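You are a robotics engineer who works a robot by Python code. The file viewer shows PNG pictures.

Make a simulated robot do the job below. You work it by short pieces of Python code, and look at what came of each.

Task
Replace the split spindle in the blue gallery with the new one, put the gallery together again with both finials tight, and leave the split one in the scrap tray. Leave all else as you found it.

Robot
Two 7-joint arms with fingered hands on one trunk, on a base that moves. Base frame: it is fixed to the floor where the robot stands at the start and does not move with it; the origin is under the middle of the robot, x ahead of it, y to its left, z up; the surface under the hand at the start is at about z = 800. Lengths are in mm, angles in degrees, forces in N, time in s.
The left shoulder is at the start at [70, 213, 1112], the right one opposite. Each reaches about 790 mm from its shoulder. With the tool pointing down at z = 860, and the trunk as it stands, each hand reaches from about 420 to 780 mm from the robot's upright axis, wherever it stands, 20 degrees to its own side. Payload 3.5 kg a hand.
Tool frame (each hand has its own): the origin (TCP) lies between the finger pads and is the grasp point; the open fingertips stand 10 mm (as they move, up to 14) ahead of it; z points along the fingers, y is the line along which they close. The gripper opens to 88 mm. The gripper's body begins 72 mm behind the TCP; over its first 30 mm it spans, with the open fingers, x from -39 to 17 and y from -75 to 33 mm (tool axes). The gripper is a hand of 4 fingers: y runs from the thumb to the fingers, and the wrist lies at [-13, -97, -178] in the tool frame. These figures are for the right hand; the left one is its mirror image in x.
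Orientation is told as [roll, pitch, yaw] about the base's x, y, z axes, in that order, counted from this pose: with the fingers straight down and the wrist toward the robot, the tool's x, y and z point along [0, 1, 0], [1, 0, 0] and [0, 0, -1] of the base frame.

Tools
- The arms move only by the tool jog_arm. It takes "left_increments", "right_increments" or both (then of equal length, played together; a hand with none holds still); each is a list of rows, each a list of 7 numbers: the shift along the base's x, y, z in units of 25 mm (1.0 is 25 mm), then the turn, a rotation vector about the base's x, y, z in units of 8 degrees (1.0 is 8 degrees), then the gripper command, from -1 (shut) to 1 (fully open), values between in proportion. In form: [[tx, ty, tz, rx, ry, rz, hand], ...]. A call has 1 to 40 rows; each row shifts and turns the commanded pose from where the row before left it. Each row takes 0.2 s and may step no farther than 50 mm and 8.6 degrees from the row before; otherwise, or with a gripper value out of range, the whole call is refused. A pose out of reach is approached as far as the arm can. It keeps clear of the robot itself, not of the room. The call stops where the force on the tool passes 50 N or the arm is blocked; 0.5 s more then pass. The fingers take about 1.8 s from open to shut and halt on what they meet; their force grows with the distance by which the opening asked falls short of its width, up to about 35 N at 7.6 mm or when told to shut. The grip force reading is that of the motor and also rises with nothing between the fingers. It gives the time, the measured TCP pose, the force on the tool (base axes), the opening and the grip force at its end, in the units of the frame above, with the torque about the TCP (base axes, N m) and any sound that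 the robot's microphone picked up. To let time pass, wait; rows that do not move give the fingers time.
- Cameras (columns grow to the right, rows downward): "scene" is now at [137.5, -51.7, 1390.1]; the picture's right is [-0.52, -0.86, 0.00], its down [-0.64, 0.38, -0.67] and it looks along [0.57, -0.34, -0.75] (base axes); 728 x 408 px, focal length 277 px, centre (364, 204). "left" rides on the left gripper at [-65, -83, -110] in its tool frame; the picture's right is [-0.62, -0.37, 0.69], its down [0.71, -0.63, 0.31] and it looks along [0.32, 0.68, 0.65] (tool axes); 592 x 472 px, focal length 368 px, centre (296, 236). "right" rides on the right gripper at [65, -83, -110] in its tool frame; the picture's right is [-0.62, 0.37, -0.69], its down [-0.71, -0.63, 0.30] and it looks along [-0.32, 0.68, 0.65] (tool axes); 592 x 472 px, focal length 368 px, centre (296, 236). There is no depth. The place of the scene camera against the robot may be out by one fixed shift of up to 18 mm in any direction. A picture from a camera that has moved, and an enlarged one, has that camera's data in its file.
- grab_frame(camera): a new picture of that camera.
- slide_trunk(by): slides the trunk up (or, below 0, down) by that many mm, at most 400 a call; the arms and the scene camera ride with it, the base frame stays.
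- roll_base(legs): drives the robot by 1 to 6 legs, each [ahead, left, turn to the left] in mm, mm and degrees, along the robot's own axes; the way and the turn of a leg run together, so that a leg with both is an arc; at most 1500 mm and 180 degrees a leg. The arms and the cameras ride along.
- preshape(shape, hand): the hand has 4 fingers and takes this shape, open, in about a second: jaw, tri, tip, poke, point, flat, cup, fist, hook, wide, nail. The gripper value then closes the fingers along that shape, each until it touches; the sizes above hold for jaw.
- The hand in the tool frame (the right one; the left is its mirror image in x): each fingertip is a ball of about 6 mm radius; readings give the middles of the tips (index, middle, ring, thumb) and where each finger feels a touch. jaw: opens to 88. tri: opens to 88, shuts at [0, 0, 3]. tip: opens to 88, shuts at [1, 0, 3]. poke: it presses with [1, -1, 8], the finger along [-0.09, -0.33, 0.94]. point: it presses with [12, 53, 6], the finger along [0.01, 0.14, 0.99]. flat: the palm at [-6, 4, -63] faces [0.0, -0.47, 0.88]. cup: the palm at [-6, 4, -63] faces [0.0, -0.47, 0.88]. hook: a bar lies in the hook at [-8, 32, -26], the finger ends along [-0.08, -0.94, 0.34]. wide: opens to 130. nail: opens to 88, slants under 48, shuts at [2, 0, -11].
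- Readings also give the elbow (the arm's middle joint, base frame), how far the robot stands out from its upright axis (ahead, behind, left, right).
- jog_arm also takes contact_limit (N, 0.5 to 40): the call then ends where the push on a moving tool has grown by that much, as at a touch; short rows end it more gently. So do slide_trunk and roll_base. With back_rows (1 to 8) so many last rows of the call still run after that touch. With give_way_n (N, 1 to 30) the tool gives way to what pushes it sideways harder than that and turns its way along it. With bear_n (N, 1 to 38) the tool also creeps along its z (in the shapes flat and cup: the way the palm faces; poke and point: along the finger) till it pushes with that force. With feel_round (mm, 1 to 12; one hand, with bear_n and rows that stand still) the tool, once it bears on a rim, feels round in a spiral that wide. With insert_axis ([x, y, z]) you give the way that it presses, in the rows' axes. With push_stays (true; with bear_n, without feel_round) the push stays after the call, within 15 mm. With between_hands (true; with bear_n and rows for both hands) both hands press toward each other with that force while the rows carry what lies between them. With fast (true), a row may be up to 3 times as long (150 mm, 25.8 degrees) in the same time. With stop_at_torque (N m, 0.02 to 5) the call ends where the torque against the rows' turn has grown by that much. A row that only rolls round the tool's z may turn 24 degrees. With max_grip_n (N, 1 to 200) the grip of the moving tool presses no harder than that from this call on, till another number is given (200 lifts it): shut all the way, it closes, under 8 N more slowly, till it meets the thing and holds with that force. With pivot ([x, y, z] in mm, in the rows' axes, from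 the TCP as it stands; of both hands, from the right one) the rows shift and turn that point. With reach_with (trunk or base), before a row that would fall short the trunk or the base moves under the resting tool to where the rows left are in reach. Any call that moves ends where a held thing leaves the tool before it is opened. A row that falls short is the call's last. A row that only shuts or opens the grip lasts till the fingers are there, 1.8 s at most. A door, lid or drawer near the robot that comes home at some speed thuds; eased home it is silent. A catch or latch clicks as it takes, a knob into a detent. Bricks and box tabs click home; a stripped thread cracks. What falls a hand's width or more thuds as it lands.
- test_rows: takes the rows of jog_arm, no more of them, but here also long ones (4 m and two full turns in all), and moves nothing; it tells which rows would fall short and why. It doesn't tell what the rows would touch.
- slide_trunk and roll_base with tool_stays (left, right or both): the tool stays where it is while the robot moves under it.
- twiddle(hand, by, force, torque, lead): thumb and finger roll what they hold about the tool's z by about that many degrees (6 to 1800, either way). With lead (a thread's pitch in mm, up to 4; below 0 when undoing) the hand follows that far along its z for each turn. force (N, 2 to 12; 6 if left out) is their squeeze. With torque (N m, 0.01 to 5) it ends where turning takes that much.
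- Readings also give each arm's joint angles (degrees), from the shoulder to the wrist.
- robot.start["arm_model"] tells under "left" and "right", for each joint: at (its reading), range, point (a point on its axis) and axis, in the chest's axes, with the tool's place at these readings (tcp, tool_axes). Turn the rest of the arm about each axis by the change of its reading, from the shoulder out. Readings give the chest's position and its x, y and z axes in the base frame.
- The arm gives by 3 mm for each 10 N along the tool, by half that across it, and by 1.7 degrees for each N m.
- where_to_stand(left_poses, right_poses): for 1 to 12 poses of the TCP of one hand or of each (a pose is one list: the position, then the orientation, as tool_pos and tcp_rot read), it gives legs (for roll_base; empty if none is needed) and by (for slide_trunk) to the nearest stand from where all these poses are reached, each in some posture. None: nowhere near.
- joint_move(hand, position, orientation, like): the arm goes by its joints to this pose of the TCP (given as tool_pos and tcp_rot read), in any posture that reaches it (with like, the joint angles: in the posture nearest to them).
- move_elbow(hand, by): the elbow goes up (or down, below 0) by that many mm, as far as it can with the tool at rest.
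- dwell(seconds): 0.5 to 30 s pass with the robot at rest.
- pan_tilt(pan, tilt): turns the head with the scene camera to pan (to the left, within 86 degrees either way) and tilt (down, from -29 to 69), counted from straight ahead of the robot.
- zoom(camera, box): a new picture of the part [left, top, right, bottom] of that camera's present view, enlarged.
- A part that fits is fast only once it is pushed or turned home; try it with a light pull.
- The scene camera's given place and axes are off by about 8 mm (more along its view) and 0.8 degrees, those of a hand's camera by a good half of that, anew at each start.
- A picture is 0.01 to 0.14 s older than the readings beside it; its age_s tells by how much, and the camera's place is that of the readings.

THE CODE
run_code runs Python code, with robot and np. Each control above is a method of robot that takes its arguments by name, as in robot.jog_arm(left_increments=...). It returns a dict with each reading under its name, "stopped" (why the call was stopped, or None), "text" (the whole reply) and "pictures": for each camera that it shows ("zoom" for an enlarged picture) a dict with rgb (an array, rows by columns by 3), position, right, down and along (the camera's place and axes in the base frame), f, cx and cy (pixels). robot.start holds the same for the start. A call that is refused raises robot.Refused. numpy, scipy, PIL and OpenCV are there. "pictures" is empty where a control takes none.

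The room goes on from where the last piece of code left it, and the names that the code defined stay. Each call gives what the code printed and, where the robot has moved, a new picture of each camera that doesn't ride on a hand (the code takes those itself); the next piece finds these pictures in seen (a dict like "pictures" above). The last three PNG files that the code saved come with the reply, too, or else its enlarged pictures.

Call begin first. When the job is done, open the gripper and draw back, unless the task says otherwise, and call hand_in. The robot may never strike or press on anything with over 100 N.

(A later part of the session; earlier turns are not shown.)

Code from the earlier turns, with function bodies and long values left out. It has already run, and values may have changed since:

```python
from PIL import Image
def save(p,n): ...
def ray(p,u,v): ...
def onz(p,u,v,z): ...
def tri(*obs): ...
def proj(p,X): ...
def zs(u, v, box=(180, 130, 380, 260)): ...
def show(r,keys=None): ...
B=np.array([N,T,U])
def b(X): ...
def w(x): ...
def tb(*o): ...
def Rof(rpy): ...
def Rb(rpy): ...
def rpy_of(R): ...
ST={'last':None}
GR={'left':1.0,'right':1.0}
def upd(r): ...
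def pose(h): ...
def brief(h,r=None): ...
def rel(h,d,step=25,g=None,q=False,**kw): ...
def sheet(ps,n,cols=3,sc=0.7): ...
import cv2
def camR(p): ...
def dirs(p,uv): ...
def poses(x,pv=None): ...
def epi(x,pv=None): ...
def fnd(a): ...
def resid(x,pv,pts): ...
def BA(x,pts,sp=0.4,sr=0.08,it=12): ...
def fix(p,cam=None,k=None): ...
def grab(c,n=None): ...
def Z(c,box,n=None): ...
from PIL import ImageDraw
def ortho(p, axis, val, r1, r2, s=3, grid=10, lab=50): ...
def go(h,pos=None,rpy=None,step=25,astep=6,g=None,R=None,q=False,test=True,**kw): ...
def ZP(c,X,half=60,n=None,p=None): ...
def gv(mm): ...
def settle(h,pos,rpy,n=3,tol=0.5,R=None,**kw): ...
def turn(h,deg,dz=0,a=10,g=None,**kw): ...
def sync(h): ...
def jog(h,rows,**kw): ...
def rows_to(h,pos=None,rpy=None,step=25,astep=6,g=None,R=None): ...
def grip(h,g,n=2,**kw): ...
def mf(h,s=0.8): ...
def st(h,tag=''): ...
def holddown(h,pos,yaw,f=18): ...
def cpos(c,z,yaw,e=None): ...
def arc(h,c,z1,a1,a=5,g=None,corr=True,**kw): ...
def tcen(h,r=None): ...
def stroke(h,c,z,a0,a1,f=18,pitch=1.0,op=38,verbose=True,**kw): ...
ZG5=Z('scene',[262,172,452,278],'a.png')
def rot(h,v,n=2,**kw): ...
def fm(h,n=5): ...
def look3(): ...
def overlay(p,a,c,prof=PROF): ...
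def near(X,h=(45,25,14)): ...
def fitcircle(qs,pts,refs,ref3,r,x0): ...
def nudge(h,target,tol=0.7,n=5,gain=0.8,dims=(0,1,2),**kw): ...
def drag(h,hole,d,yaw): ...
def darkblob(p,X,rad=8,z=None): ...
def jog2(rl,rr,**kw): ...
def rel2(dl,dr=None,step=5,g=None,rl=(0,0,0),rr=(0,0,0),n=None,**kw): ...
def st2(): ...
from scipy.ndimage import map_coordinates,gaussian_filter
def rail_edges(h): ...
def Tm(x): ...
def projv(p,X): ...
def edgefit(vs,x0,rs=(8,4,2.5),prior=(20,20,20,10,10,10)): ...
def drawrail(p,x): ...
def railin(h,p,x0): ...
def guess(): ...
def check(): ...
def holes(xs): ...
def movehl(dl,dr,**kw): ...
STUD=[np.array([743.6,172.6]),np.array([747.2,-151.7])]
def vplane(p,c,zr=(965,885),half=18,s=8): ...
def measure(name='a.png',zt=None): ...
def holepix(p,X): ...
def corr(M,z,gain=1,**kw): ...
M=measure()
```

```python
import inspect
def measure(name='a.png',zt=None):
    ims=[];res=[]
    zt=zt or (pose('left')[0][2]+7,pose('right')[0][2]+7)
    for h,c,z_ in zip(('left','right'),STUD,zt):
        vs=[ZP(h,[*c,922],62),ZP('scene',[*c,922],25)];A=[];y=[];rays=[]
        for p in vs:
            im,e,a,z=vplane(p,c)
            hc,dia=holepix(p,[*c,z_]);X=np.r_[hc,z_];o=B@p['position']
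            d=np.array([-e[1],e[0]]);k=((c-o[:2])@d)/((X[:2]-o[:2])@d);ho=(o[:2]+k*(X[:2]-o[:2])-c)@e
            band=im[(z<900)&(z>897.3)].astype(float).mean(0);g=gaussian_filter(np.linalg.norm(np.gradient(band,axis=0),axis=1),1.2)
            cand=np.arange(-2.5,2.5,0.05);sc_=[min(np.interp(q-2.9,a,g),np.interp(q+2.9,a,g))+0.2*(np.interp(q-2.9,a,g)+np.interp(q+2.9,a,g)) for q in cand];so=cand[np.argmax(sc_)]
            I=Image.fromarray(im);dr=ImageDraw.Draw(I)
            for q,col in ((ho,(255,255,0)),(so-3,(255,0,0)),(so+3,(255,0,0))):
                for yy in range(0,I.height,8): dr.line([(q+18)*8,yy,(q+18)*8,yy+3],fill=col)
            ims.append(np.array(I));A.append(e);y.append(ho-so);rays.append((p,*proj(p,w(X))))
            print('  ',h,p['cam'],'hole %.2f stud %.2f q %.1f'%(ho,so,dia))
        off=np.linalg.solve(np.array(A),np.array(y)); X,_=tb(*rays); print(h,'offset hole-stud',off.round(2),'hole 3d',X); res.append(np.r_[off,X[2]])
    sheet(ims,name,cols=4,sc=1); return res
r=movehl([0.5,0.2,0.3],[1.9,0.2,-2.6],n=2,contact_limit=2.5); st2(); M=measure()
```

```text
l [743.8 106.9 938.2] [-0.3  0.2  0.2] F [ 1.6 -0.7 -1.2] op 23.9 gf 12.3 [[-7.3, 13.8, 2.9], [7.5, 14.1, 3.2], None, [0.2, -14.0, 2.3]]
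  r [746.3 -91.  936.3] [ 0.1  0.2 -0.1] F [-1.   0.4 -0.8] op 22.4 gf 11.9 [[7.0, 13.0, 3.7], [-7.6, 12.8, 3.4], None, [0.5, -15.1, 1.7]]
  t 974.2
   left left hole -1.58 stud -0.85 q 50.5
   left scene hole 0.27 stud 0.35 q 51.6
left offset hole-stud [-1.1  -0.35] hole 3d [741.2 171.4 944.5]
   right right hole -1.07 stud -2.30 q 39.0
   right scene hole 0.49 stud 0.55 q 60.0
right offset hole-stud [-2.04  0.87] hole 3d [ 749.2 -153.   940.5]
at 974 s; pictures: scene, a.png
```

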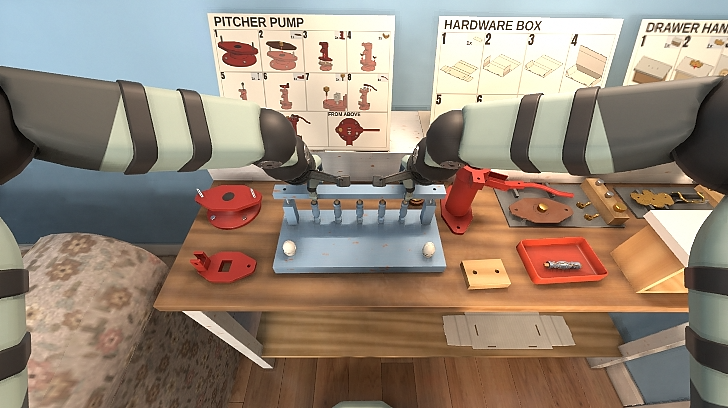

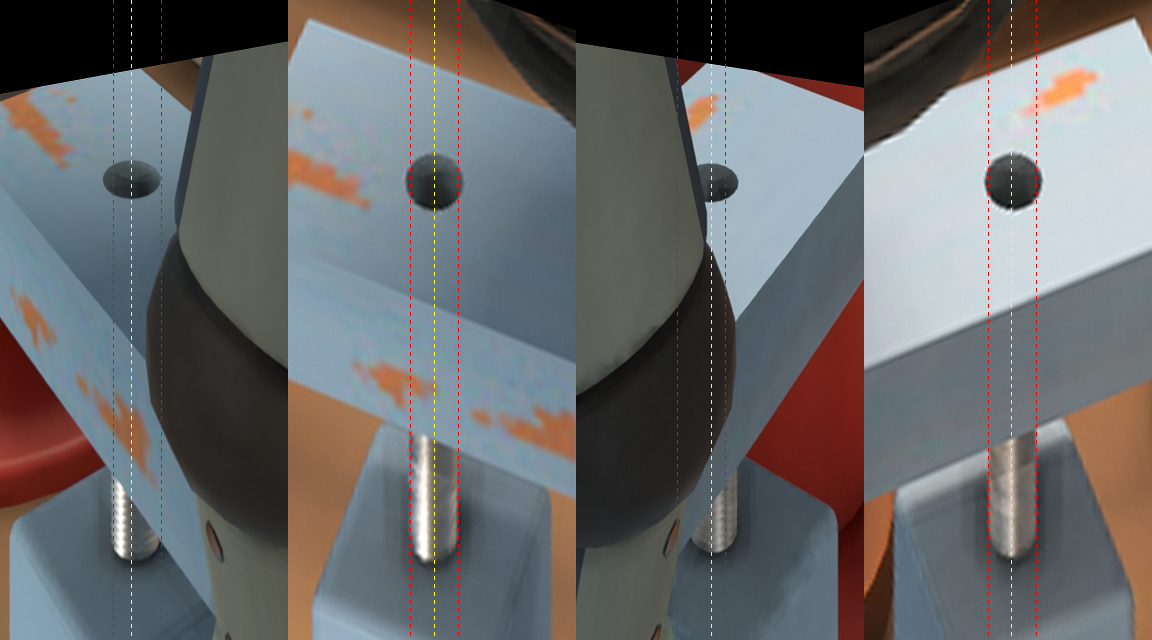

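```python
r=movehl([0.5,0.1,-9],[0,0.1,-8],step=1,contact_limit=2.5); st2(); G,xs=check()
sl=ZP('scene',[743,172,925],25);sr=ZP('scene',[747,-152,925],25); sheet([sl,sr],'b.png',cols=2,sc=0.9)
sheet(G,'a.png',cols=2,sc=1)
```

```text
l [743.7 107.4 927. ] [-0.3  0.2  0.2] F [-0.2  0.3 -0.3] op 23.9 gf 11.8 [[-6.8, 14.0, 3.1], [8.4, 13.7, 3.0], None, [-0.2, -13.9, 1.7]]
  r [745.6 -90.1 926. ] [ 0.   0.2 -0.2] F [-0.4  0.7  0.6] op 22.4 gf 11.9 [[6.6, 12.5, 4.2], [-7.7, 13.7, 3.1], None, [0.2, -14.8, 3.0]]
  t 976.4
left x [744.13   9.01 934.28   0.36  -0.12   1.07] e 0.06 88 hole [741.1 171.  935.3] in tool [ 1.6 -1.4 -7.9]
right x [743.47  12.3  936.15   0.26   1.22   1.02] e 0.19 85 hole [ 746.4 -149.7  935.4] in tool [ 2.4 -0.4 -9.7]
at 976 s; pictures: scene, b.png, a.png
```

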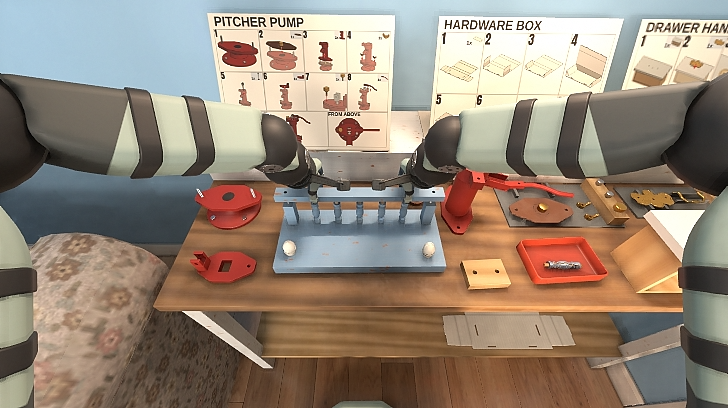

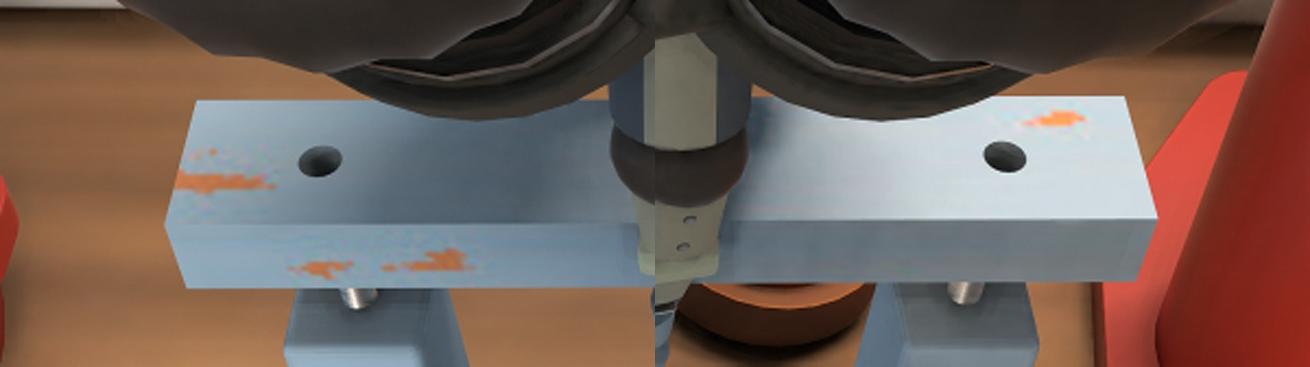

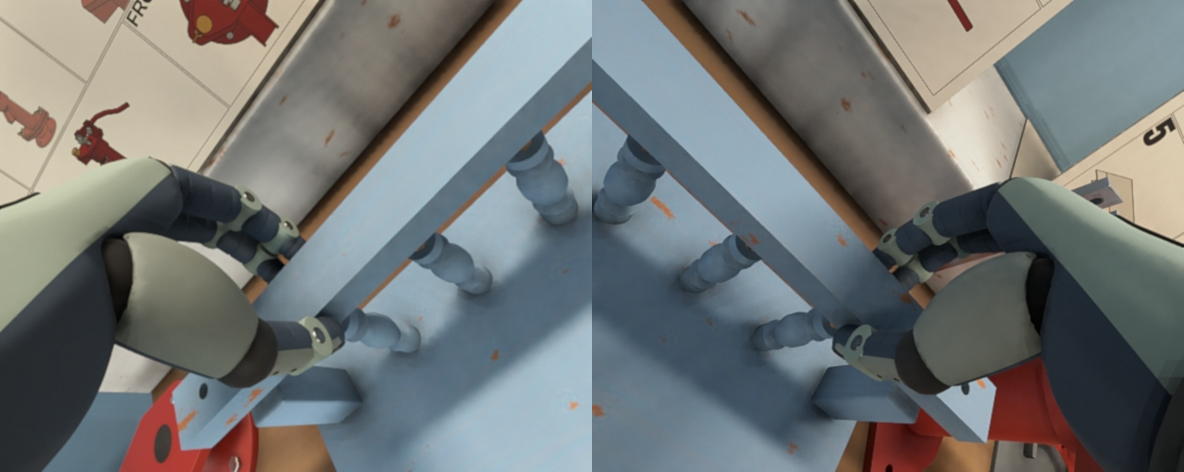

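```python
r=rel2([0,0,-9],step=1,contact_limit=3); st2()
if not r['stopped']:
    r=rel2([0,0,-14],step=1,contact_limit=3); st2()
G,xs=check()
sl=ZP('scene',[743,172,915],25);sr=ZP('scene',[747,-152,915],25); sheet([sl,sr],'b.png',cols=2,sc=0.9)
sheet(G,'a.png',cols=2,sc=1)
```

```text
STOP stopped in row 7 (right hand): the force on the tool changed by as much as was asked; the commanded pose now l
  l [744.1 107.6 922. ] [-0.3  0.2  0.2] F [ 0.5 -0.4 -0.4] op 23.8 gf 12.0 [[-6.7, 14.0, 2.6], [7.8, 12.8, 2.5], None, [1.3, -14.3, 1.8]]
  r [746.9 -90.  922.5] [ 0.   0.2 -0.2] F [-1.2 -0.9 -0.8] op 22.2 gf 12.4 [[6.6, 13.0, 4.1], [-8.4, 13.2, 3.0], None, [-1.0, -15.1, 1.4]]
  t 978.3
left x [744.53   8.53 930.15   0.17   0.02   0.94] e 0.02 86 hole [741.9 170.5 930.6] in tool [ 0.9 -1.2 -8.4]
right x [745.44  11.11 929.02  -0.31  -0.35   0.61] e 0.02 86 hole [ 747.2 -150.9  929.9] in tool [ 1.1 -0.4 -7.1]
at 978 s; pictures: scene, b.png, a.png
```

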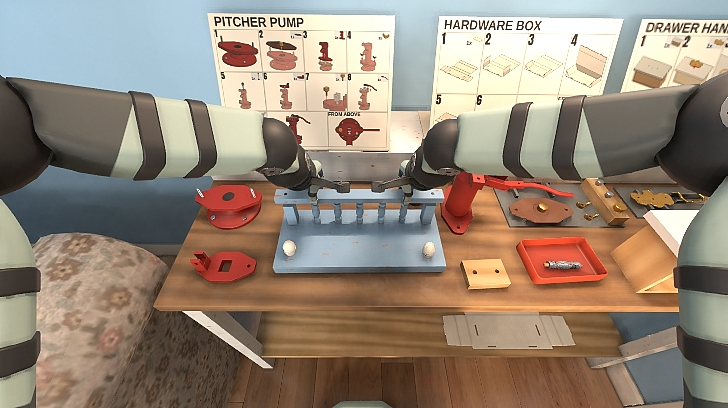

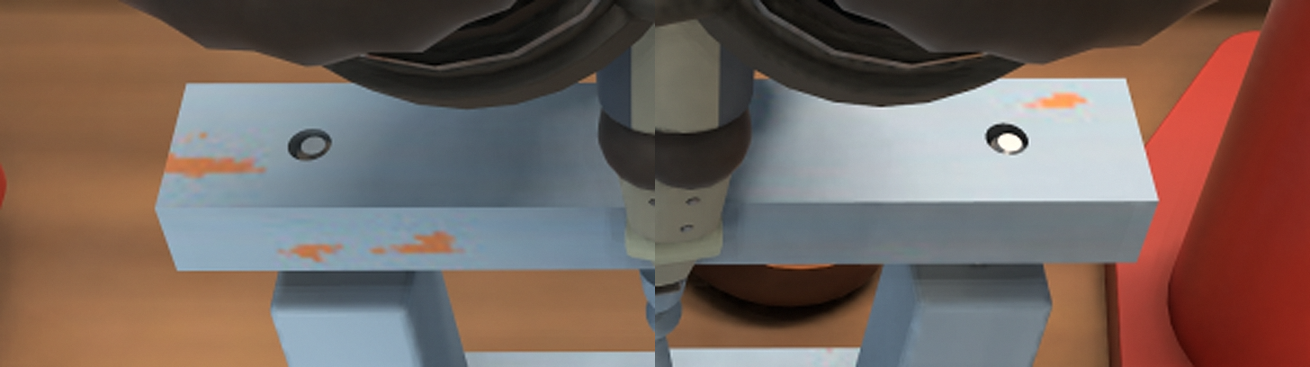

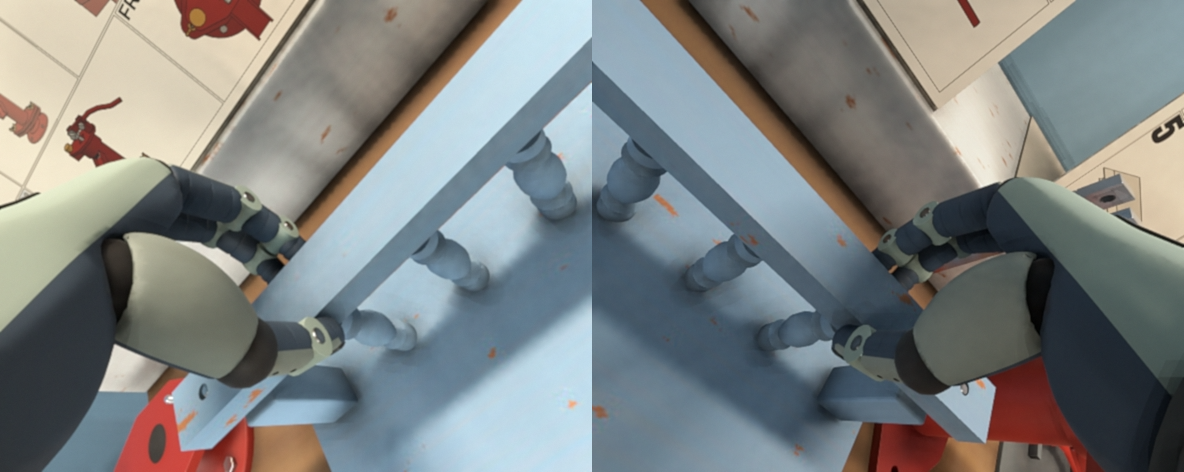

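```python
for k in range(4):
    z=(pose('left')[0][2]+pose('right')[0][2])/2
    r=rel2([0,0,905-z],step=1,contact_limit=4); upd(robot.dwell(seconds=0.5)); st2()
    r=ST['last']; fz=r['left_mean force'][2]+r['right_mean force'][2]
    if fz>1.5 or (pose('left')[0][2]+pose('right')[0][2])/2<908.5: break
G,xs=check()
sl=ZP('scene',[743,172,915],25);sr=ZP('scene',[747,-152,915],25); sheet([sl,sr],'b.png',cols=2,sc=0.9)
sheet(G,'a.png',cols=2,sc=1)
```

```text
STOP stopped in row 17 (right hand): the force on the tool changed by as much as was asked; the commanded pose now 
  l [744.2 106.4 909.3] [-0.3  0.2  0.2] F [ 0.2 -0.  -0. ] op 24.3 gf 11.8 [[-7.6, 13.1, 2.3], [8.4, 13.0, 2.2], None, [0.9, -15.3, 2.2]]
  r [746.2 -89.2 908.6] [ 0.   0.2 -0.2] F [-0.8 -0.3  1. ] op 22.1 gf 11.9 [[7.1, 13.1, 3.7], [-7.8, 13.4, 3.1], None, [0.5, -14.5, 2.2]]
  t 982.8
STOP stopped in row 4 (left hand): the force on the tool changed by as much as was asked; the commanded pose now li
  l [744.5 106.5 909.1] [-0.3  0.2  0.2] F [ 0.3 -0.   0.6] op 24.7 gf 12.2 [[-6.9, 12.8, 2.8], [8.0, 13.4, 2.6], None, [0.7, -15.2, 2.4]]
  r [746.1 -89.3 908.5] [ 0.   0.2 -0.2] F [-0.2  0.   0.9] op 21.7 gf 11.8 [[6.8, 13.6, 3.7], [-8.4, 12.6, 3.6], None, [-0.4, -14.5, 2.7]]
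  t 984.7
STOP stopped in row 4 (left hand): the force on the tool changed by as much as was asked; the commanded pose now li
  l [743.9 106.5 909. ] [-0.3  0.2  0.2] F [ 0.3 -0.5  1.5] op 24.5 gf 11.9 [[-6.6, 13.0, 3.2], [7.5, 12.3, 2.2], None, [-0.8, -14.6, 1.6]]
  r [745.9 -89.4 908.6] [ 0.   0.2 -0.2] F [ 0.3  0.1 -0. ] op 21.7 gf 11.9 [[7.3, 12.4, 3.7], [-7.8, 13.3, 2.9], None, [-0.2, -15.4, 1.9]]
  t 986.6
STOP stopped in row 4 (right hand): the force on the tool changed by as much as was asked; the commanded pose now l
  l [743.8 106.6 909.1] [-0.3  0.2  0.1] F [ 0.3 -0.2  0.9] op 24.6 gf 12.0 [[-6.9, 13.6, 3.0], [8.5, 12.4, 2.3], None, [0.0, -15.1, 1.9]]
  r [745.8 -89.4 908.5] [ 0.   0.2 -0.2] F [0.2 0.4 0.4] op 22.1 gf 11.5 [[6.8, 13.7, 4.0], [-7.9, 12.3, 2.3], None, [0.1, -14.8, 2.1]]
  t 988.4
left x [745.04   9.52 914.92   0.22  -0.52   1.07] e 0.02 86 hole [742.  171.5 915.5] in tool [ 2.9 -0.6 -6.2]
right x [744.51  11.96 914.83  -0.28  -0.37   0.7 ] e 0.03 85 hole [ 746.5 -150.   915.6] in tool [ 1.4 -0.1 -6.8]
at 988 s; pictures: scene, b.png, a.png
```

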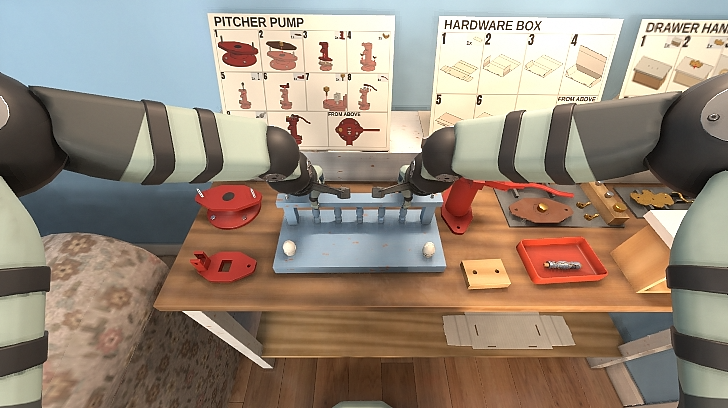

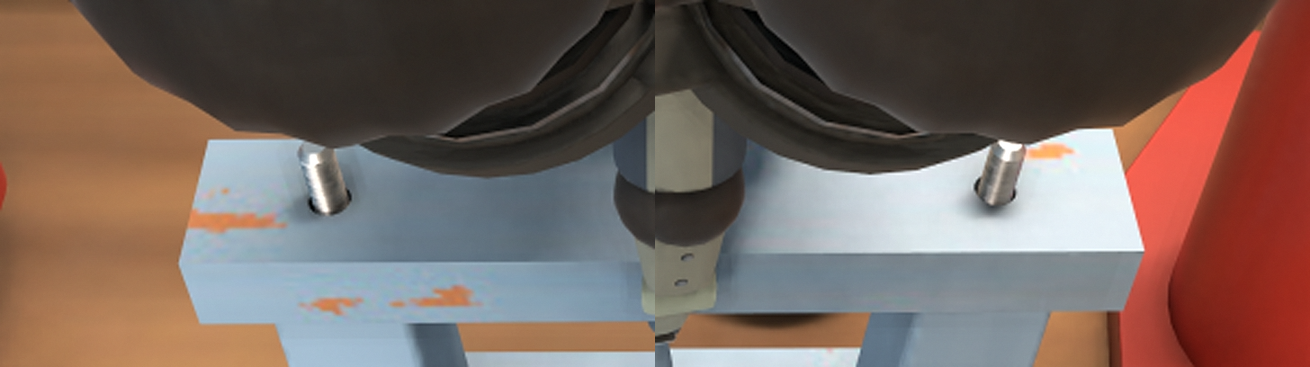

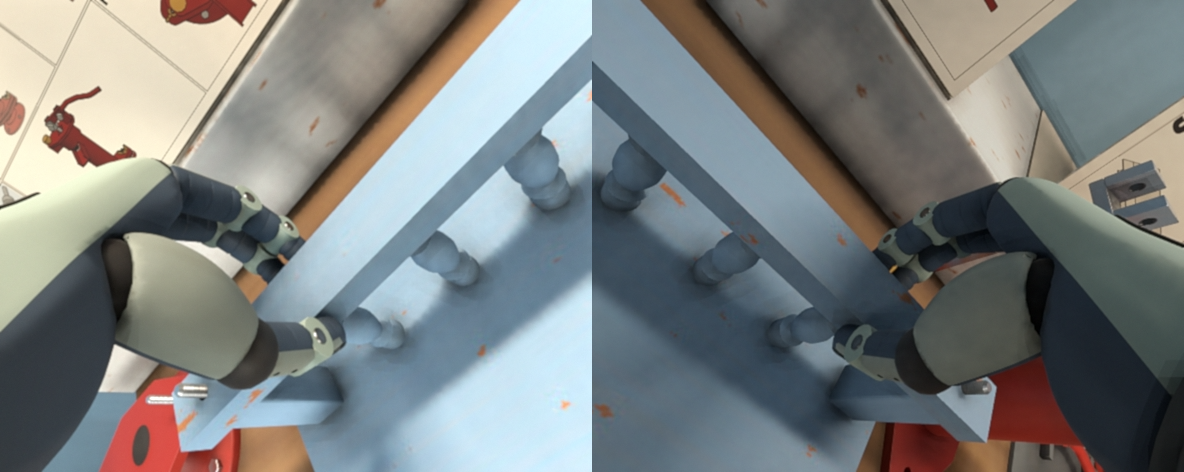

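```python
rows=[[0,0,0,0,0,0,gv(m)] for m in (26,30,36,42,44,44)]
jog2(rows,rows); st2()
rel2([0,0,60],step=10)
go('left',[640,230,990],[0,0,-20],q=True); go('right',[630,-200,990],[0,0,20],q=True); upd(robot.dwell(seconds=0.6))
zz=Z('scene',[262,172,452,278],'a.png')
sheet([ortho(ZG5,'z',914,(230,-190),(780,710)),ortho(zz,'z',914,(230,-190),(780,710)),ortho(zz,'z',828,(230,-190),(700,610))],'b.png',cols=1,sc=1)
```

```text
l [743.1 107.9 907.1] [-0.3  0.2  0.2] F [-0.  -0.3  0.4] op 43.0 gf 0.1 None
  r [746.6 -91.7 908.2] [ 0.   0.2 -0.2] F [0.  0.4 0.2] op 42.8 gf 0.1 None
  t 990.8
at 997 s; pictures: scene, a.png, b.png
```

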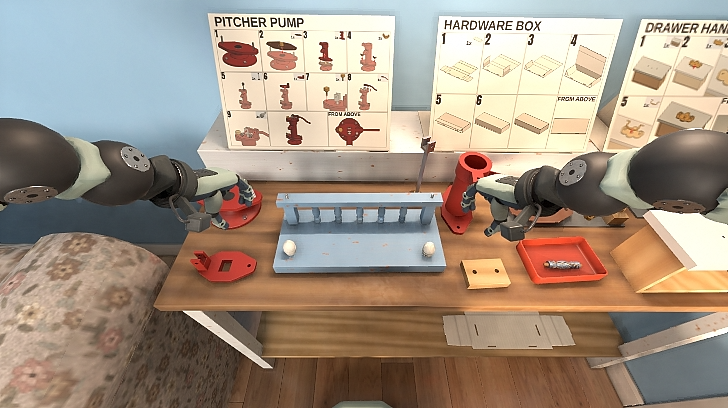

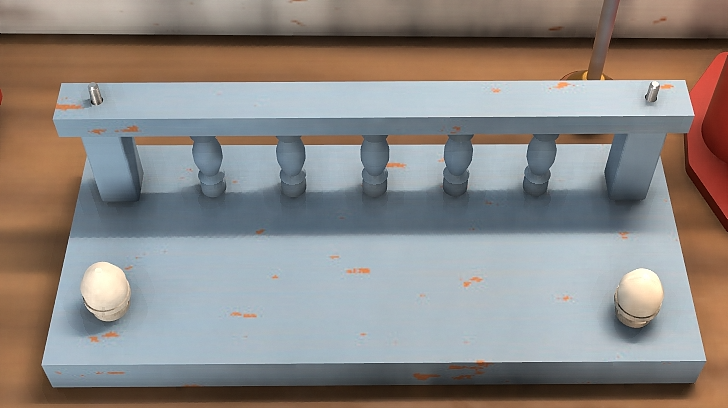

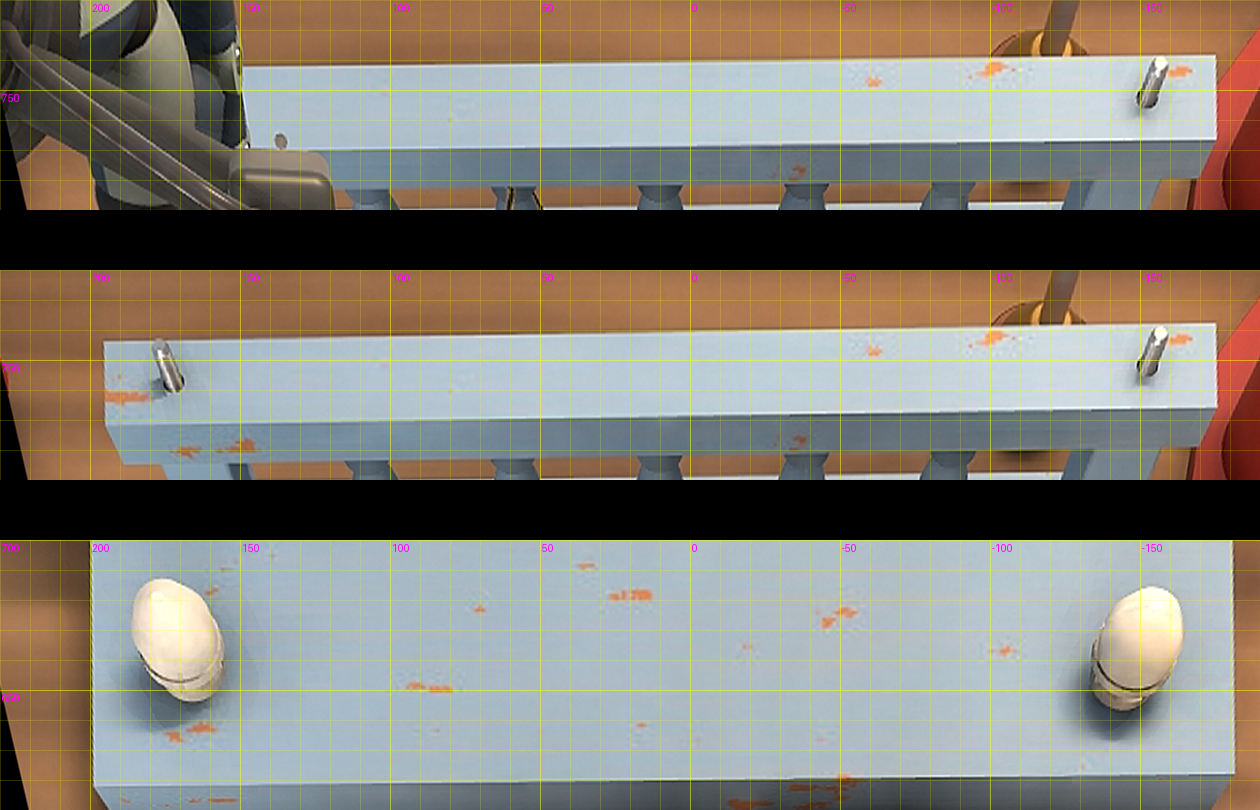

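```python
STUD=[np.array([742.4,172.1]),np.array([747.6,-152.1])]
go('right',[660,-40,980],[0,0,10],q=True)
upd(robot.preshape(shape='poke',hand='right')); GR['right']=1; grip('right',1,n=3)
holddown('right',[675,-25],10)
F1=np.array([657,166.])
go('left',[*F1,900],[0,0,0],g=gv(42),q=True); upd(robot.dwell(seconds=0.5))
zl=ZP('left',[*F1,845],70)
def axisviews(h,c,zr,name,half=22,zc=None,hw=(70,22)):
    zc=zc or (zr[0]+zr[1])/2;ims=[];Es=[]
    for p in (ZP(h,[*c,zc],hw[0]),ZP('scene',[*c,zc],hw[1])):
        im,e,a,z=vplane(p,c,zr=zr,half=half,s=10);I=Image.fromarray(im);d=ImageDraw.Draw(I,'RGBA')
        for q in (-13.5,-11,-3,0,3,11,13.5):
            for yy in range(0,I.height,10): d.line([(q+half)*10,yy,(q+half)*10,yy+3],fill=(255,0,0,200) if abs(q)>5 else (255,255,0,200))
        ims.append(np.array(I));Es.append(e)
    sheet(ims,name,cols=2,sc=1);print('picture-right directions',np.round(Es,2).tolist());return Es
axisviews('left',F1,(885,805),'a.png');
```

```text
right pos [675.9 -24.3 836.2] rpy [0.2 0.3 9.9] F [-0.4 -0.3  1.1] M [-0.03  0.03 -0.03] open 0.0 gf 0.0 stop stopped in row 6 (right hand): the force on the tool changed by as much as was asked; the commanded pose now lies on the row's line, as far along as the tool got
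   > stopped in row 6 (right hand): the force on the tool changed by as much as was asked; the commanded pose now lies on the row's line, as far along as the tool got
hold [675.3 -26.4 836.2] yaw 9.7 F [ 2.1 -0.2 15.5] Mz 0.01 op 0.0 gf 0.0 touch [[4.2, 1.9, 7.7], None, None, None] 
picture-right directions [[0.59, -0.81], [0.43, -0.9]]
at 1011 s; pictures: scene, a.png
```

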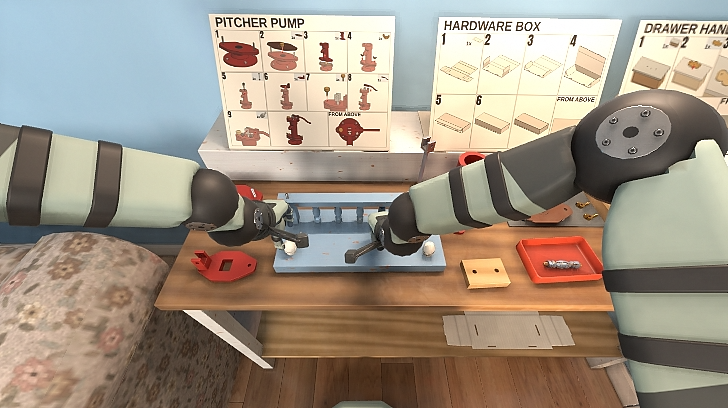

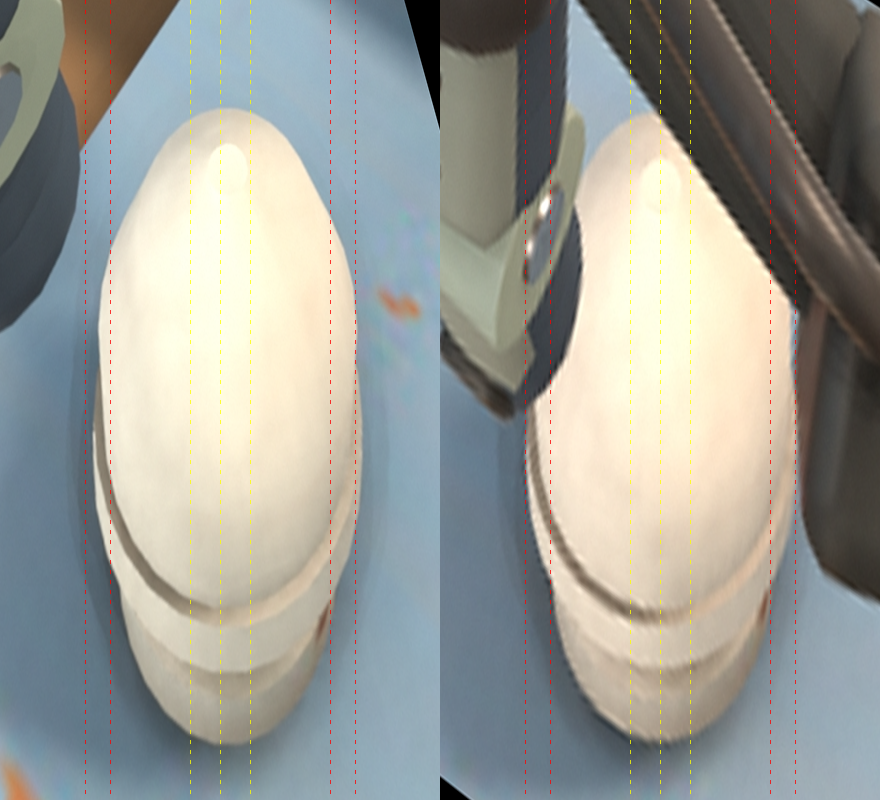

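```python
go('left',[658.3,165.7,849],[0,0,0],step=6,contact_limit=3,q=True); st('left')
grip('left',-1,n=5,max_grip_n=15); st('left'); print(tcen('left')); zg=pose('left')[0][2]; print('foot below TCP',zg-828)
r=rel('left',[0,0,20],step=5,q=True); st('left')
go('left',[670,168,960],[0,0,10],step=12,q=True); st('left')
go('left',cpos(STUD[0],960,25),[0,0,25],step=10,q=True)
go('left',cpos(STUD[0],936+zg-828,25),[0,0,25],step=3,q=True); mf('left'); st('left'); print(tcen('left'))
Es=axisviews('left',STUD[0],(985,900),'a.png',hw=(100,24)); grab('left','b.png');
```

```text
[657.8 166.  848.6] yaw -0.0 F [-0.3  0.9  0.2] Mz 0.0 op 42.3 gf 0.0 touch None 
 [657.9 165.8 848.7] yaw -0.1 F [-0.  -0.3  0. ] Mz 0.01 op 18.5 gf 10.8 touch [[-7.0, 9.9, 2.9], [5.5, 12.1, 2.6], None, [-0.3, -12.7, 1.7]] 
(array([0.80023868, 0.2005735 ]), array([658.09687966, 166.55974033]))
foot below TCP 20.700000000000045
 [659.  166.9 871. ] yaw -0.1 F [-0.3 -0.3 -0.5] Mz -0.01 op 18.4 gf 10.3 touch [[-6.2, 9.8, 2.8], [5.9, 12.3, 2.6], None, [0.1, -12.8, 1.6]] 
 [669.3 167.4 960.4] yaw 10.1 F [0.1 0.5 1.1] Mz -0.02 op 18.4 gf 10.6 touch [[-6.4, 10.0, 2.7], [6.5, 12.2, 4.0], None, [-0.4, -12.7, 2.0]] 
 [744.5 174.1 956. ] yaw 25.0 F [ 0.1 -0.  -0.1] Mz -0.03 op 18.8 gf 10.2 touch [[-5.0, 9.9, 3.2], [6.0, 11.7, 2.7], None, [0.5, -13.2, 1.6]] 
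(array([ 1.90410626, -0.38553671]), array([743.34762859, 175.67026374]))
picture-right directions [[0.89, -0.46], [0.37, -0.93]]
at 1024 s; pictures: scene, a.png, b.png
```

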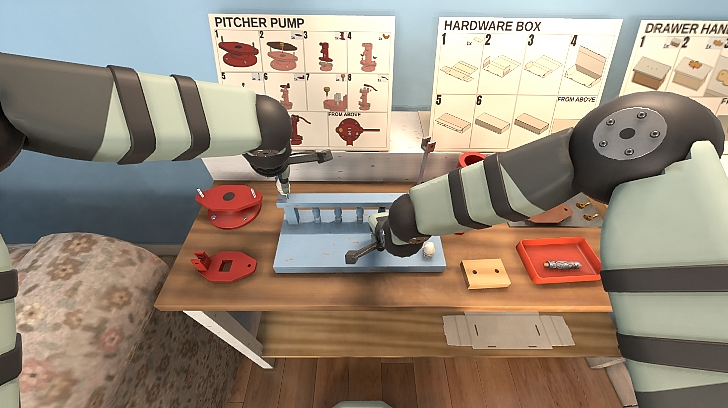

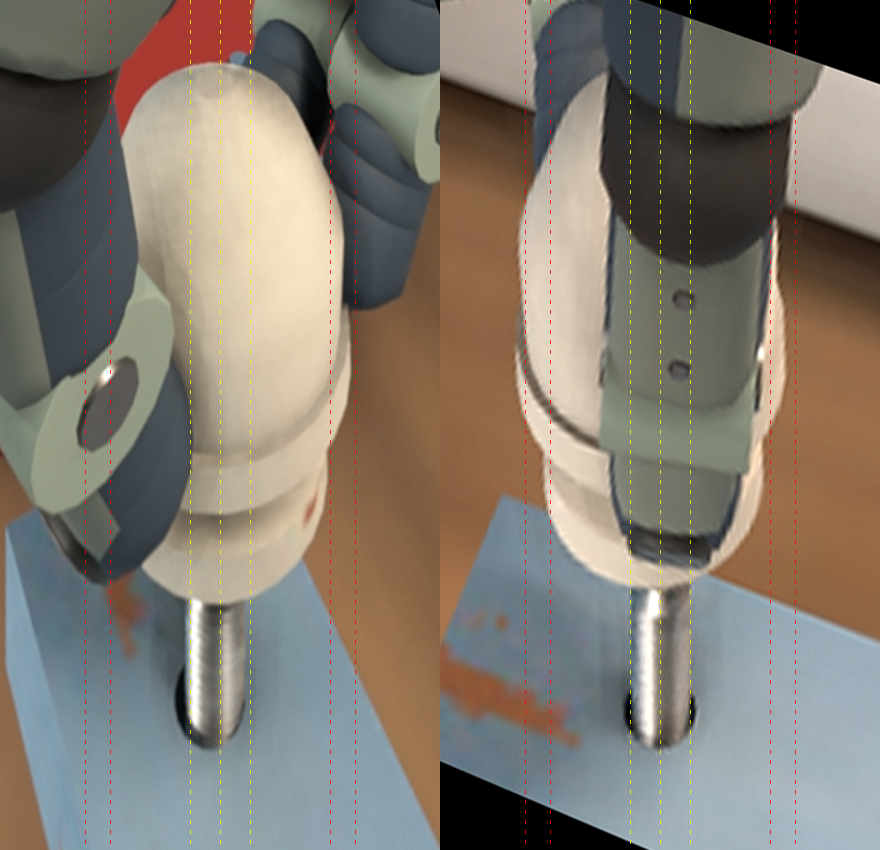

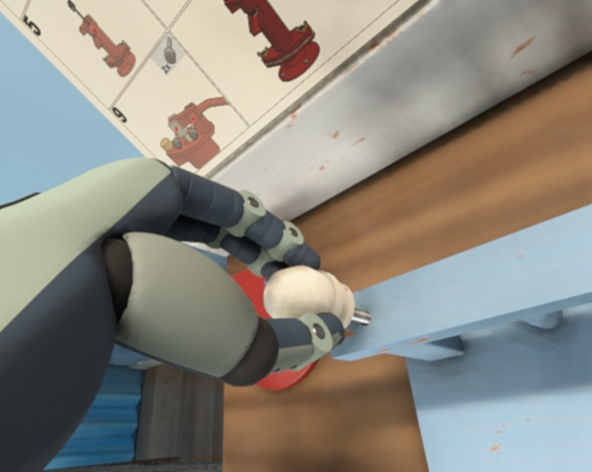

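```python
r=rel('left',[-0.8,-1.2,-5],step=1.5,contact_limit=2.5,q=True); st('left')
r=rel('left',[0,0,-16],step=1,contact_limit=2.5,q=True); mf('left'); st('left'); print(tcen('left'))
Es=axisviews('left',STUD[0],(975,890),'a.png',hw=(100,24))
```

```text
[743.4 172.  950.7] yaw 25.0 F [-0.2 -0.6 -0.6] Mz 0.0 op 18.4 gf 10.1 touch [[-5.6, 10.2, 2.3], [6.3, 11.1, 3.1], None, [-0.1, -13.5, 1.9]] 
left pos [743.5 170.8 938.1] rpy [ 0.2 -0.1 25. ] F [ 1.   1.4 -0.5] M [ 0.06  0.01 -0.03] open 18.1 gf 10.9 stop stopped in row 14 (left hand): the force on the tool changed by as much as was asked; the commanded pose now lies on the row's line, as far along as the tool got
   > left_touch: [[-6.2, 9.9, 2.8], [5.7, 10.3, 2.9], -, [0.9, -13.4, 2.3]]
   > right_still pressing with: 18
   > right_touch: [[6.3, -6.7, 4.6], -, -, -]
   > stopped in row 14 (left hand): the force on the tool changed by as much as was asked; the commanded pose now lies on the row's line, as far along as the tool got
 [743.5 170.8 938.2] yaw 25.0 F [ 1.5  0.8 -0.8] Mz -0.01 op 18.1 gf 10.8 touch [[-5.6, 9.6, 3.4], [5.6, 11.3, 2.0], None, [0.2, -13.3, 1.9]] 
(array([ 1.38086902, -0.60736843]), array([742.34582592, 171.80901562]))
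picture-right directions [[0.88, -0.47], [0.37, -0.93]]
at 1029 s; pictures: scene, a.png
```

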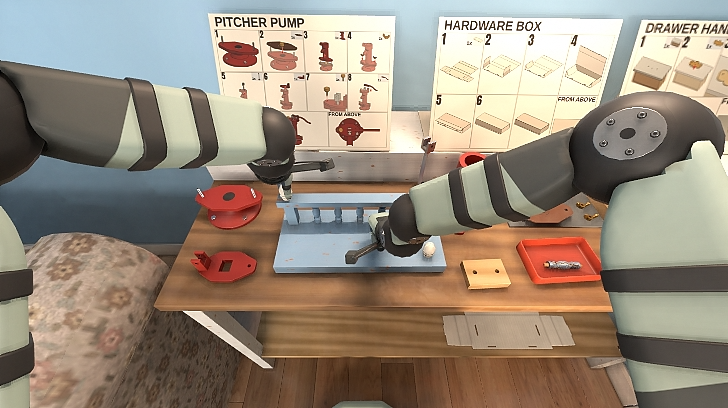

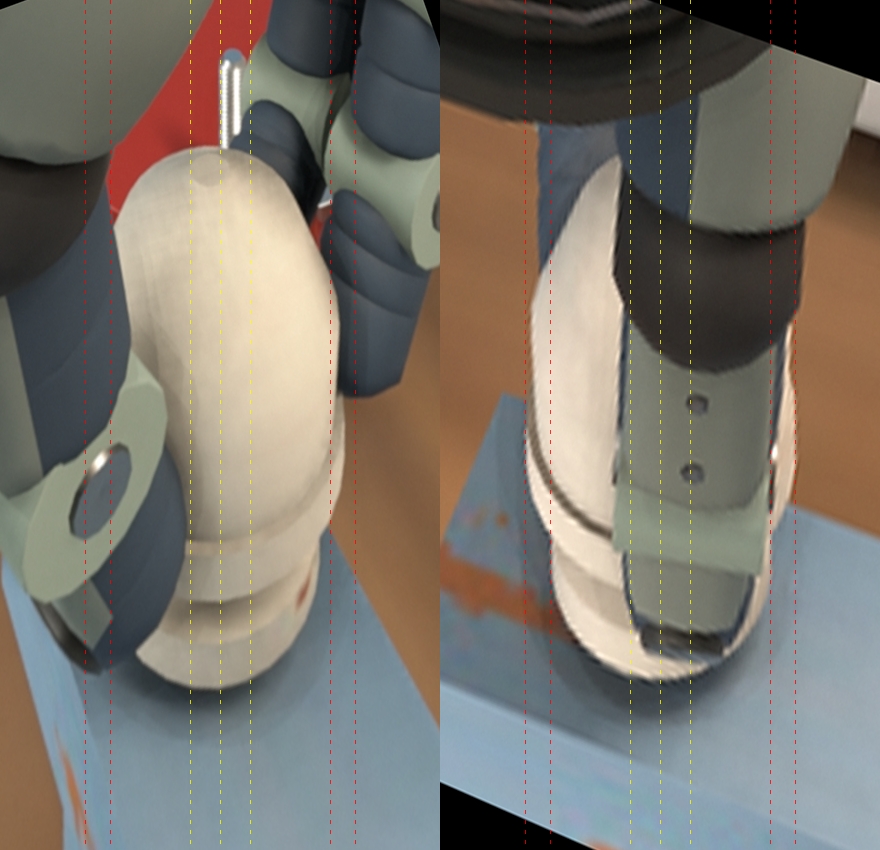

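```python
FL=np.array([742.3,171.9])
grip('left',-1,n=2,max_grip_n=18)
r=grip('left',-1,n=3,bear_n=3); st('left')
r=arc('left',FL,pose('left')[0][2],-50,a=4,corr=True,bear_n=3,stop_at_torque=0.15); st('left'); print(tcen('left'))
def stroke(h,c,z,a0,a1,f=18,pitch=1.0,op=38,verbose=True,a=4,**kw):
    grip(h,gv(op),n=1)
    arc(h,c,z,a0,a=8)
    r=grip(h,-1,n=4,max_grip_n=f); c0=tcen(h)
    r=arc(h,c,z+pitch*(a1-a0)/360,a1,a=a,corr=True,**kw); c1=tcen(h)
    F=B@np.array(r[h+'_ft_force'])
    if verbose: print(b(pose(h)[0]),'yaw %.0f'%rpy_of(B@pose(h)[1])[2],'F',F.round(1),'Mz',r[h+'_moment'][2],'op',r[h+'_opening'],[None if x is None else (x[0].round(1).tolist(),x[1].round(1).tolist()) for x in (c0,c1)],(r['stopped'] or '')[:90], [l for l in r['text'].split('\n') if l.startswith('heard')])
    ok=(not r['stopped']) and np.linalg.norm(F)<12 and c1 is not None and abs(c1[0][0])<4
    cs=[x[1] for x in (c0,c1) if x is not None]
    if cs: c+=0.35*(np.mean(cs,0)-c)
    return ok,r
ims=[ZP('scene',[*FL,925],25)]
zL=938.5;tL=75
for k in range(2):
    ok,r=stroke('left',FL,zL,40,-50,bear_n=3,stop_at_torque=0.15); zL-=0.25;tL+=90
    ims.append(ZP('scene',[*FL,925],25))
    if not ok: break
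sheet(ims,'a.png',cols=2,sc=0.85)
```

```text
[742.9 171.1 938.1] yaw 25.0 F [1.1 0.3 2.1] Mz -0.02 op 18.5 gf 18.3 touch [[-4.3, 9.7, 3.2], [7.5, 10.6, 1.6], None, [0.7, -12.7, 1.4]] 
 [741.9 171.  939. ] yaw -50.2 F [ 0.3 -2.   1.2] Mz -0.02 op 16.5 gf 17.9 touch [[-4.6, 8.7, 3.3], [6.3, 11.7, 3.2], None, [0.8, -13.3, 2.4]] 
(array([ 3.22198275, -0.71512293]), array([743.91957826, 173.59198399]))
[741.  169.5 938.3] yaw -50 F [-2.8  0.1  3.4] Mz 0.01 op 15.0 [([1.6, -0.9], [744.1, 172.8]), ([1.4, -0.6], [741.6, 170.9])]  []
[747.  171.9 935.3] yaw -50 F [ 3.3 -1.6  2.7] Mz 0.04 op 14.9 [([2.1, -2.3], [741.3, 173.3]), ([-2.1, -2.3], [743.9, 172.3])]  []
at 1061 s; pictures: scene, a.png
```

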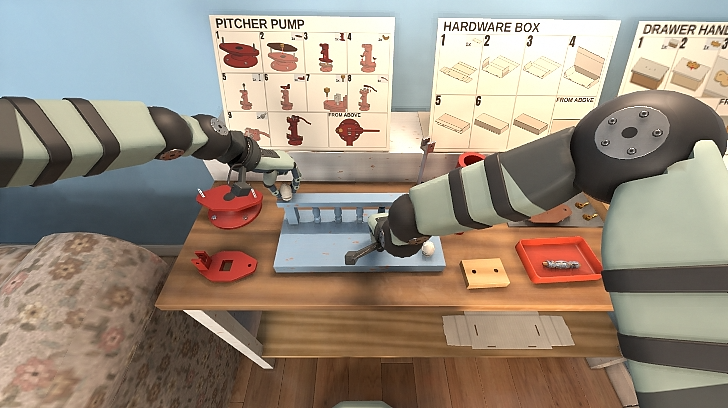

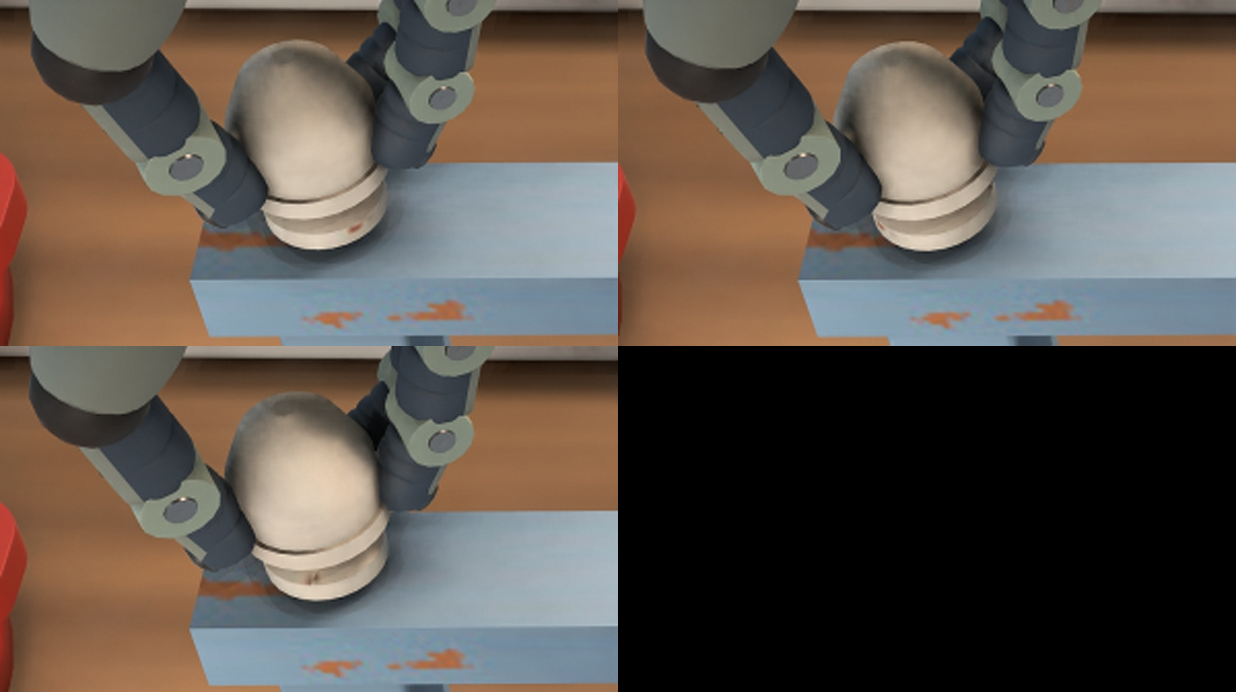

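```python
sync('left'); z0_=pose('left')[0][2]
for k in range(5):
    rel('left',[0,0,1.2],q=True); f=mf('left',0.5); print(round(pose('left')[0][2]-z0_,1),f)
    if f[2]<-2.5: break
ZP('scene',[*FL,925],25,'a.png');
```

```text
-0.5 [3.37 0.35 1.62]
-0.3 [ 2.32 -0.12 -0.12]
-0.2 [ 3.05  0.02 -0.11]
0.9 [ 4.33 -1.08 -1.45]
1.1 [ 3.49 -0.99 -3.72]
at 1066 s; pictures: scene, a.png
```

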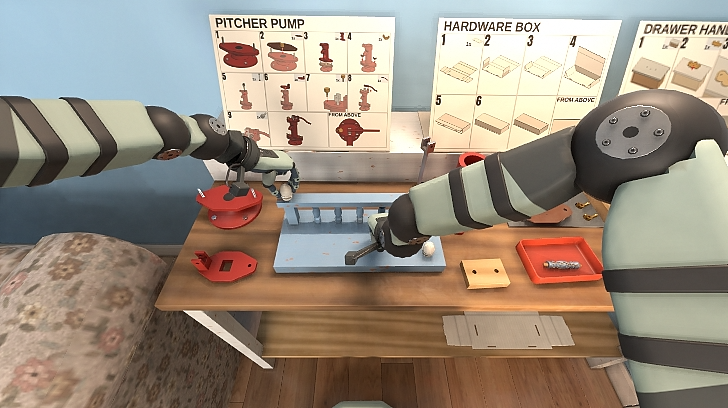

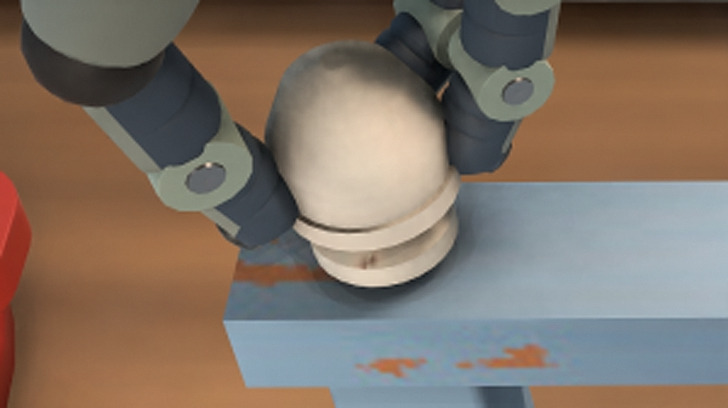

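```python
for k in range(11):
    ok,r=stroke('left',FL,zL,40,-50,stop_at_torque=0.12); zL-=0.25;tL+=90
    if not ok: break
print(tL,zL,FL)
ZP('scene',[*FL,925],25,'a.png');
```

```text
[743.5 172.6 939.1] yaw -50 F [-2.7  2.6 -1. ] Mz 0.04 op 15.9 [([0.3, 1.6], [741.6, 173.3]), ([1.1, -0.2], [744.2, 173.5])]  []
[742.8 171.8 937.7] yaw -50 F [-2.9 -0.5  1.5] Mz 0.03 op 17.2 [([1.1, 0.4], [744.0, 172.9]), ([2.2, -0.5], [744.1, 173.6])]  []
[742.6 170.7 937. ] yaw -50 F [-0.8 -2.1  0.9] Mz 0.01 op 15.3 [([1.5, -0.3], [743.4, 171.9]), ([0.9, -0.4], [743.0, 171.6])]  []
[744.4 171.  936.8] yaw -50 F [-2.9  1.7 -0.2] Mz 0.02 op 15.9 [([-0.7, -1.9], [743.2, 171.2]), ([-0.2, -1.2], [743.5, 171.7])]  []
[742.6 171.1 936.9] yaw -50 F [-5.2 -0.6 -0.5] Mz 0.05 op 16.1 [([1.3, 0.7], [744.0, 173.4]), ([2.3, 1.2], [745.1, 171.7])]  []
[743.  169.4 937.5] yaw -50 F [-2.3 -1.1  0.3] Mz 0.04 op 15.3 [([2.2, -1.4], [743.1, 174.6]), ([2.5, -1.8], [743.7, 172.3])]  []
[743.4 172.  936.1] yaw -50 F [-2.6  0.6  0.2] Mz 0.03 op 17.0 [([-0.2, -0.0], [745.9, 172.3]), ([1.8, 0.1], [744.9, 173.1])]  []
[743.8 172.3 936.5] yaw -50 F [-0.9 -2.4 -0.8] Mz 0.02 op 15.8 [([-0.2, -0.9], [744.0, 172.0]), ([0.8, -0.7], [743.9, 173.3])]  []
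[746.3 171.1 936.7] yaw -50 F [-2. -2.  0.] Mz 0.01 op 15.6 [([0.2, -2.4], [744.0, 173.0]), ([-0.0, -2.9], [744.4, 173.3])]  []
[744.8 171.9 935.6] yaw -50 F [-2.6 -2.1 -0.9] Mz 0.05 op 15.6 [([1.6, -1.4], [743.5, 173.7]), ([0.7, -1.0], [744.7, 173.2])]  []
[745.4 171.  935.1] yaw -50 F [1.  1.5 0.4] Mz 0.04 op 17.1 [([-0.2, -1.7], [744.5, 173.3]), ([1.1, -1.5], [745.2, 172.8])]  []
1245 935.25 [744.39686366 173.06228805]
at 1202 s; pictures: scene, a.png
```

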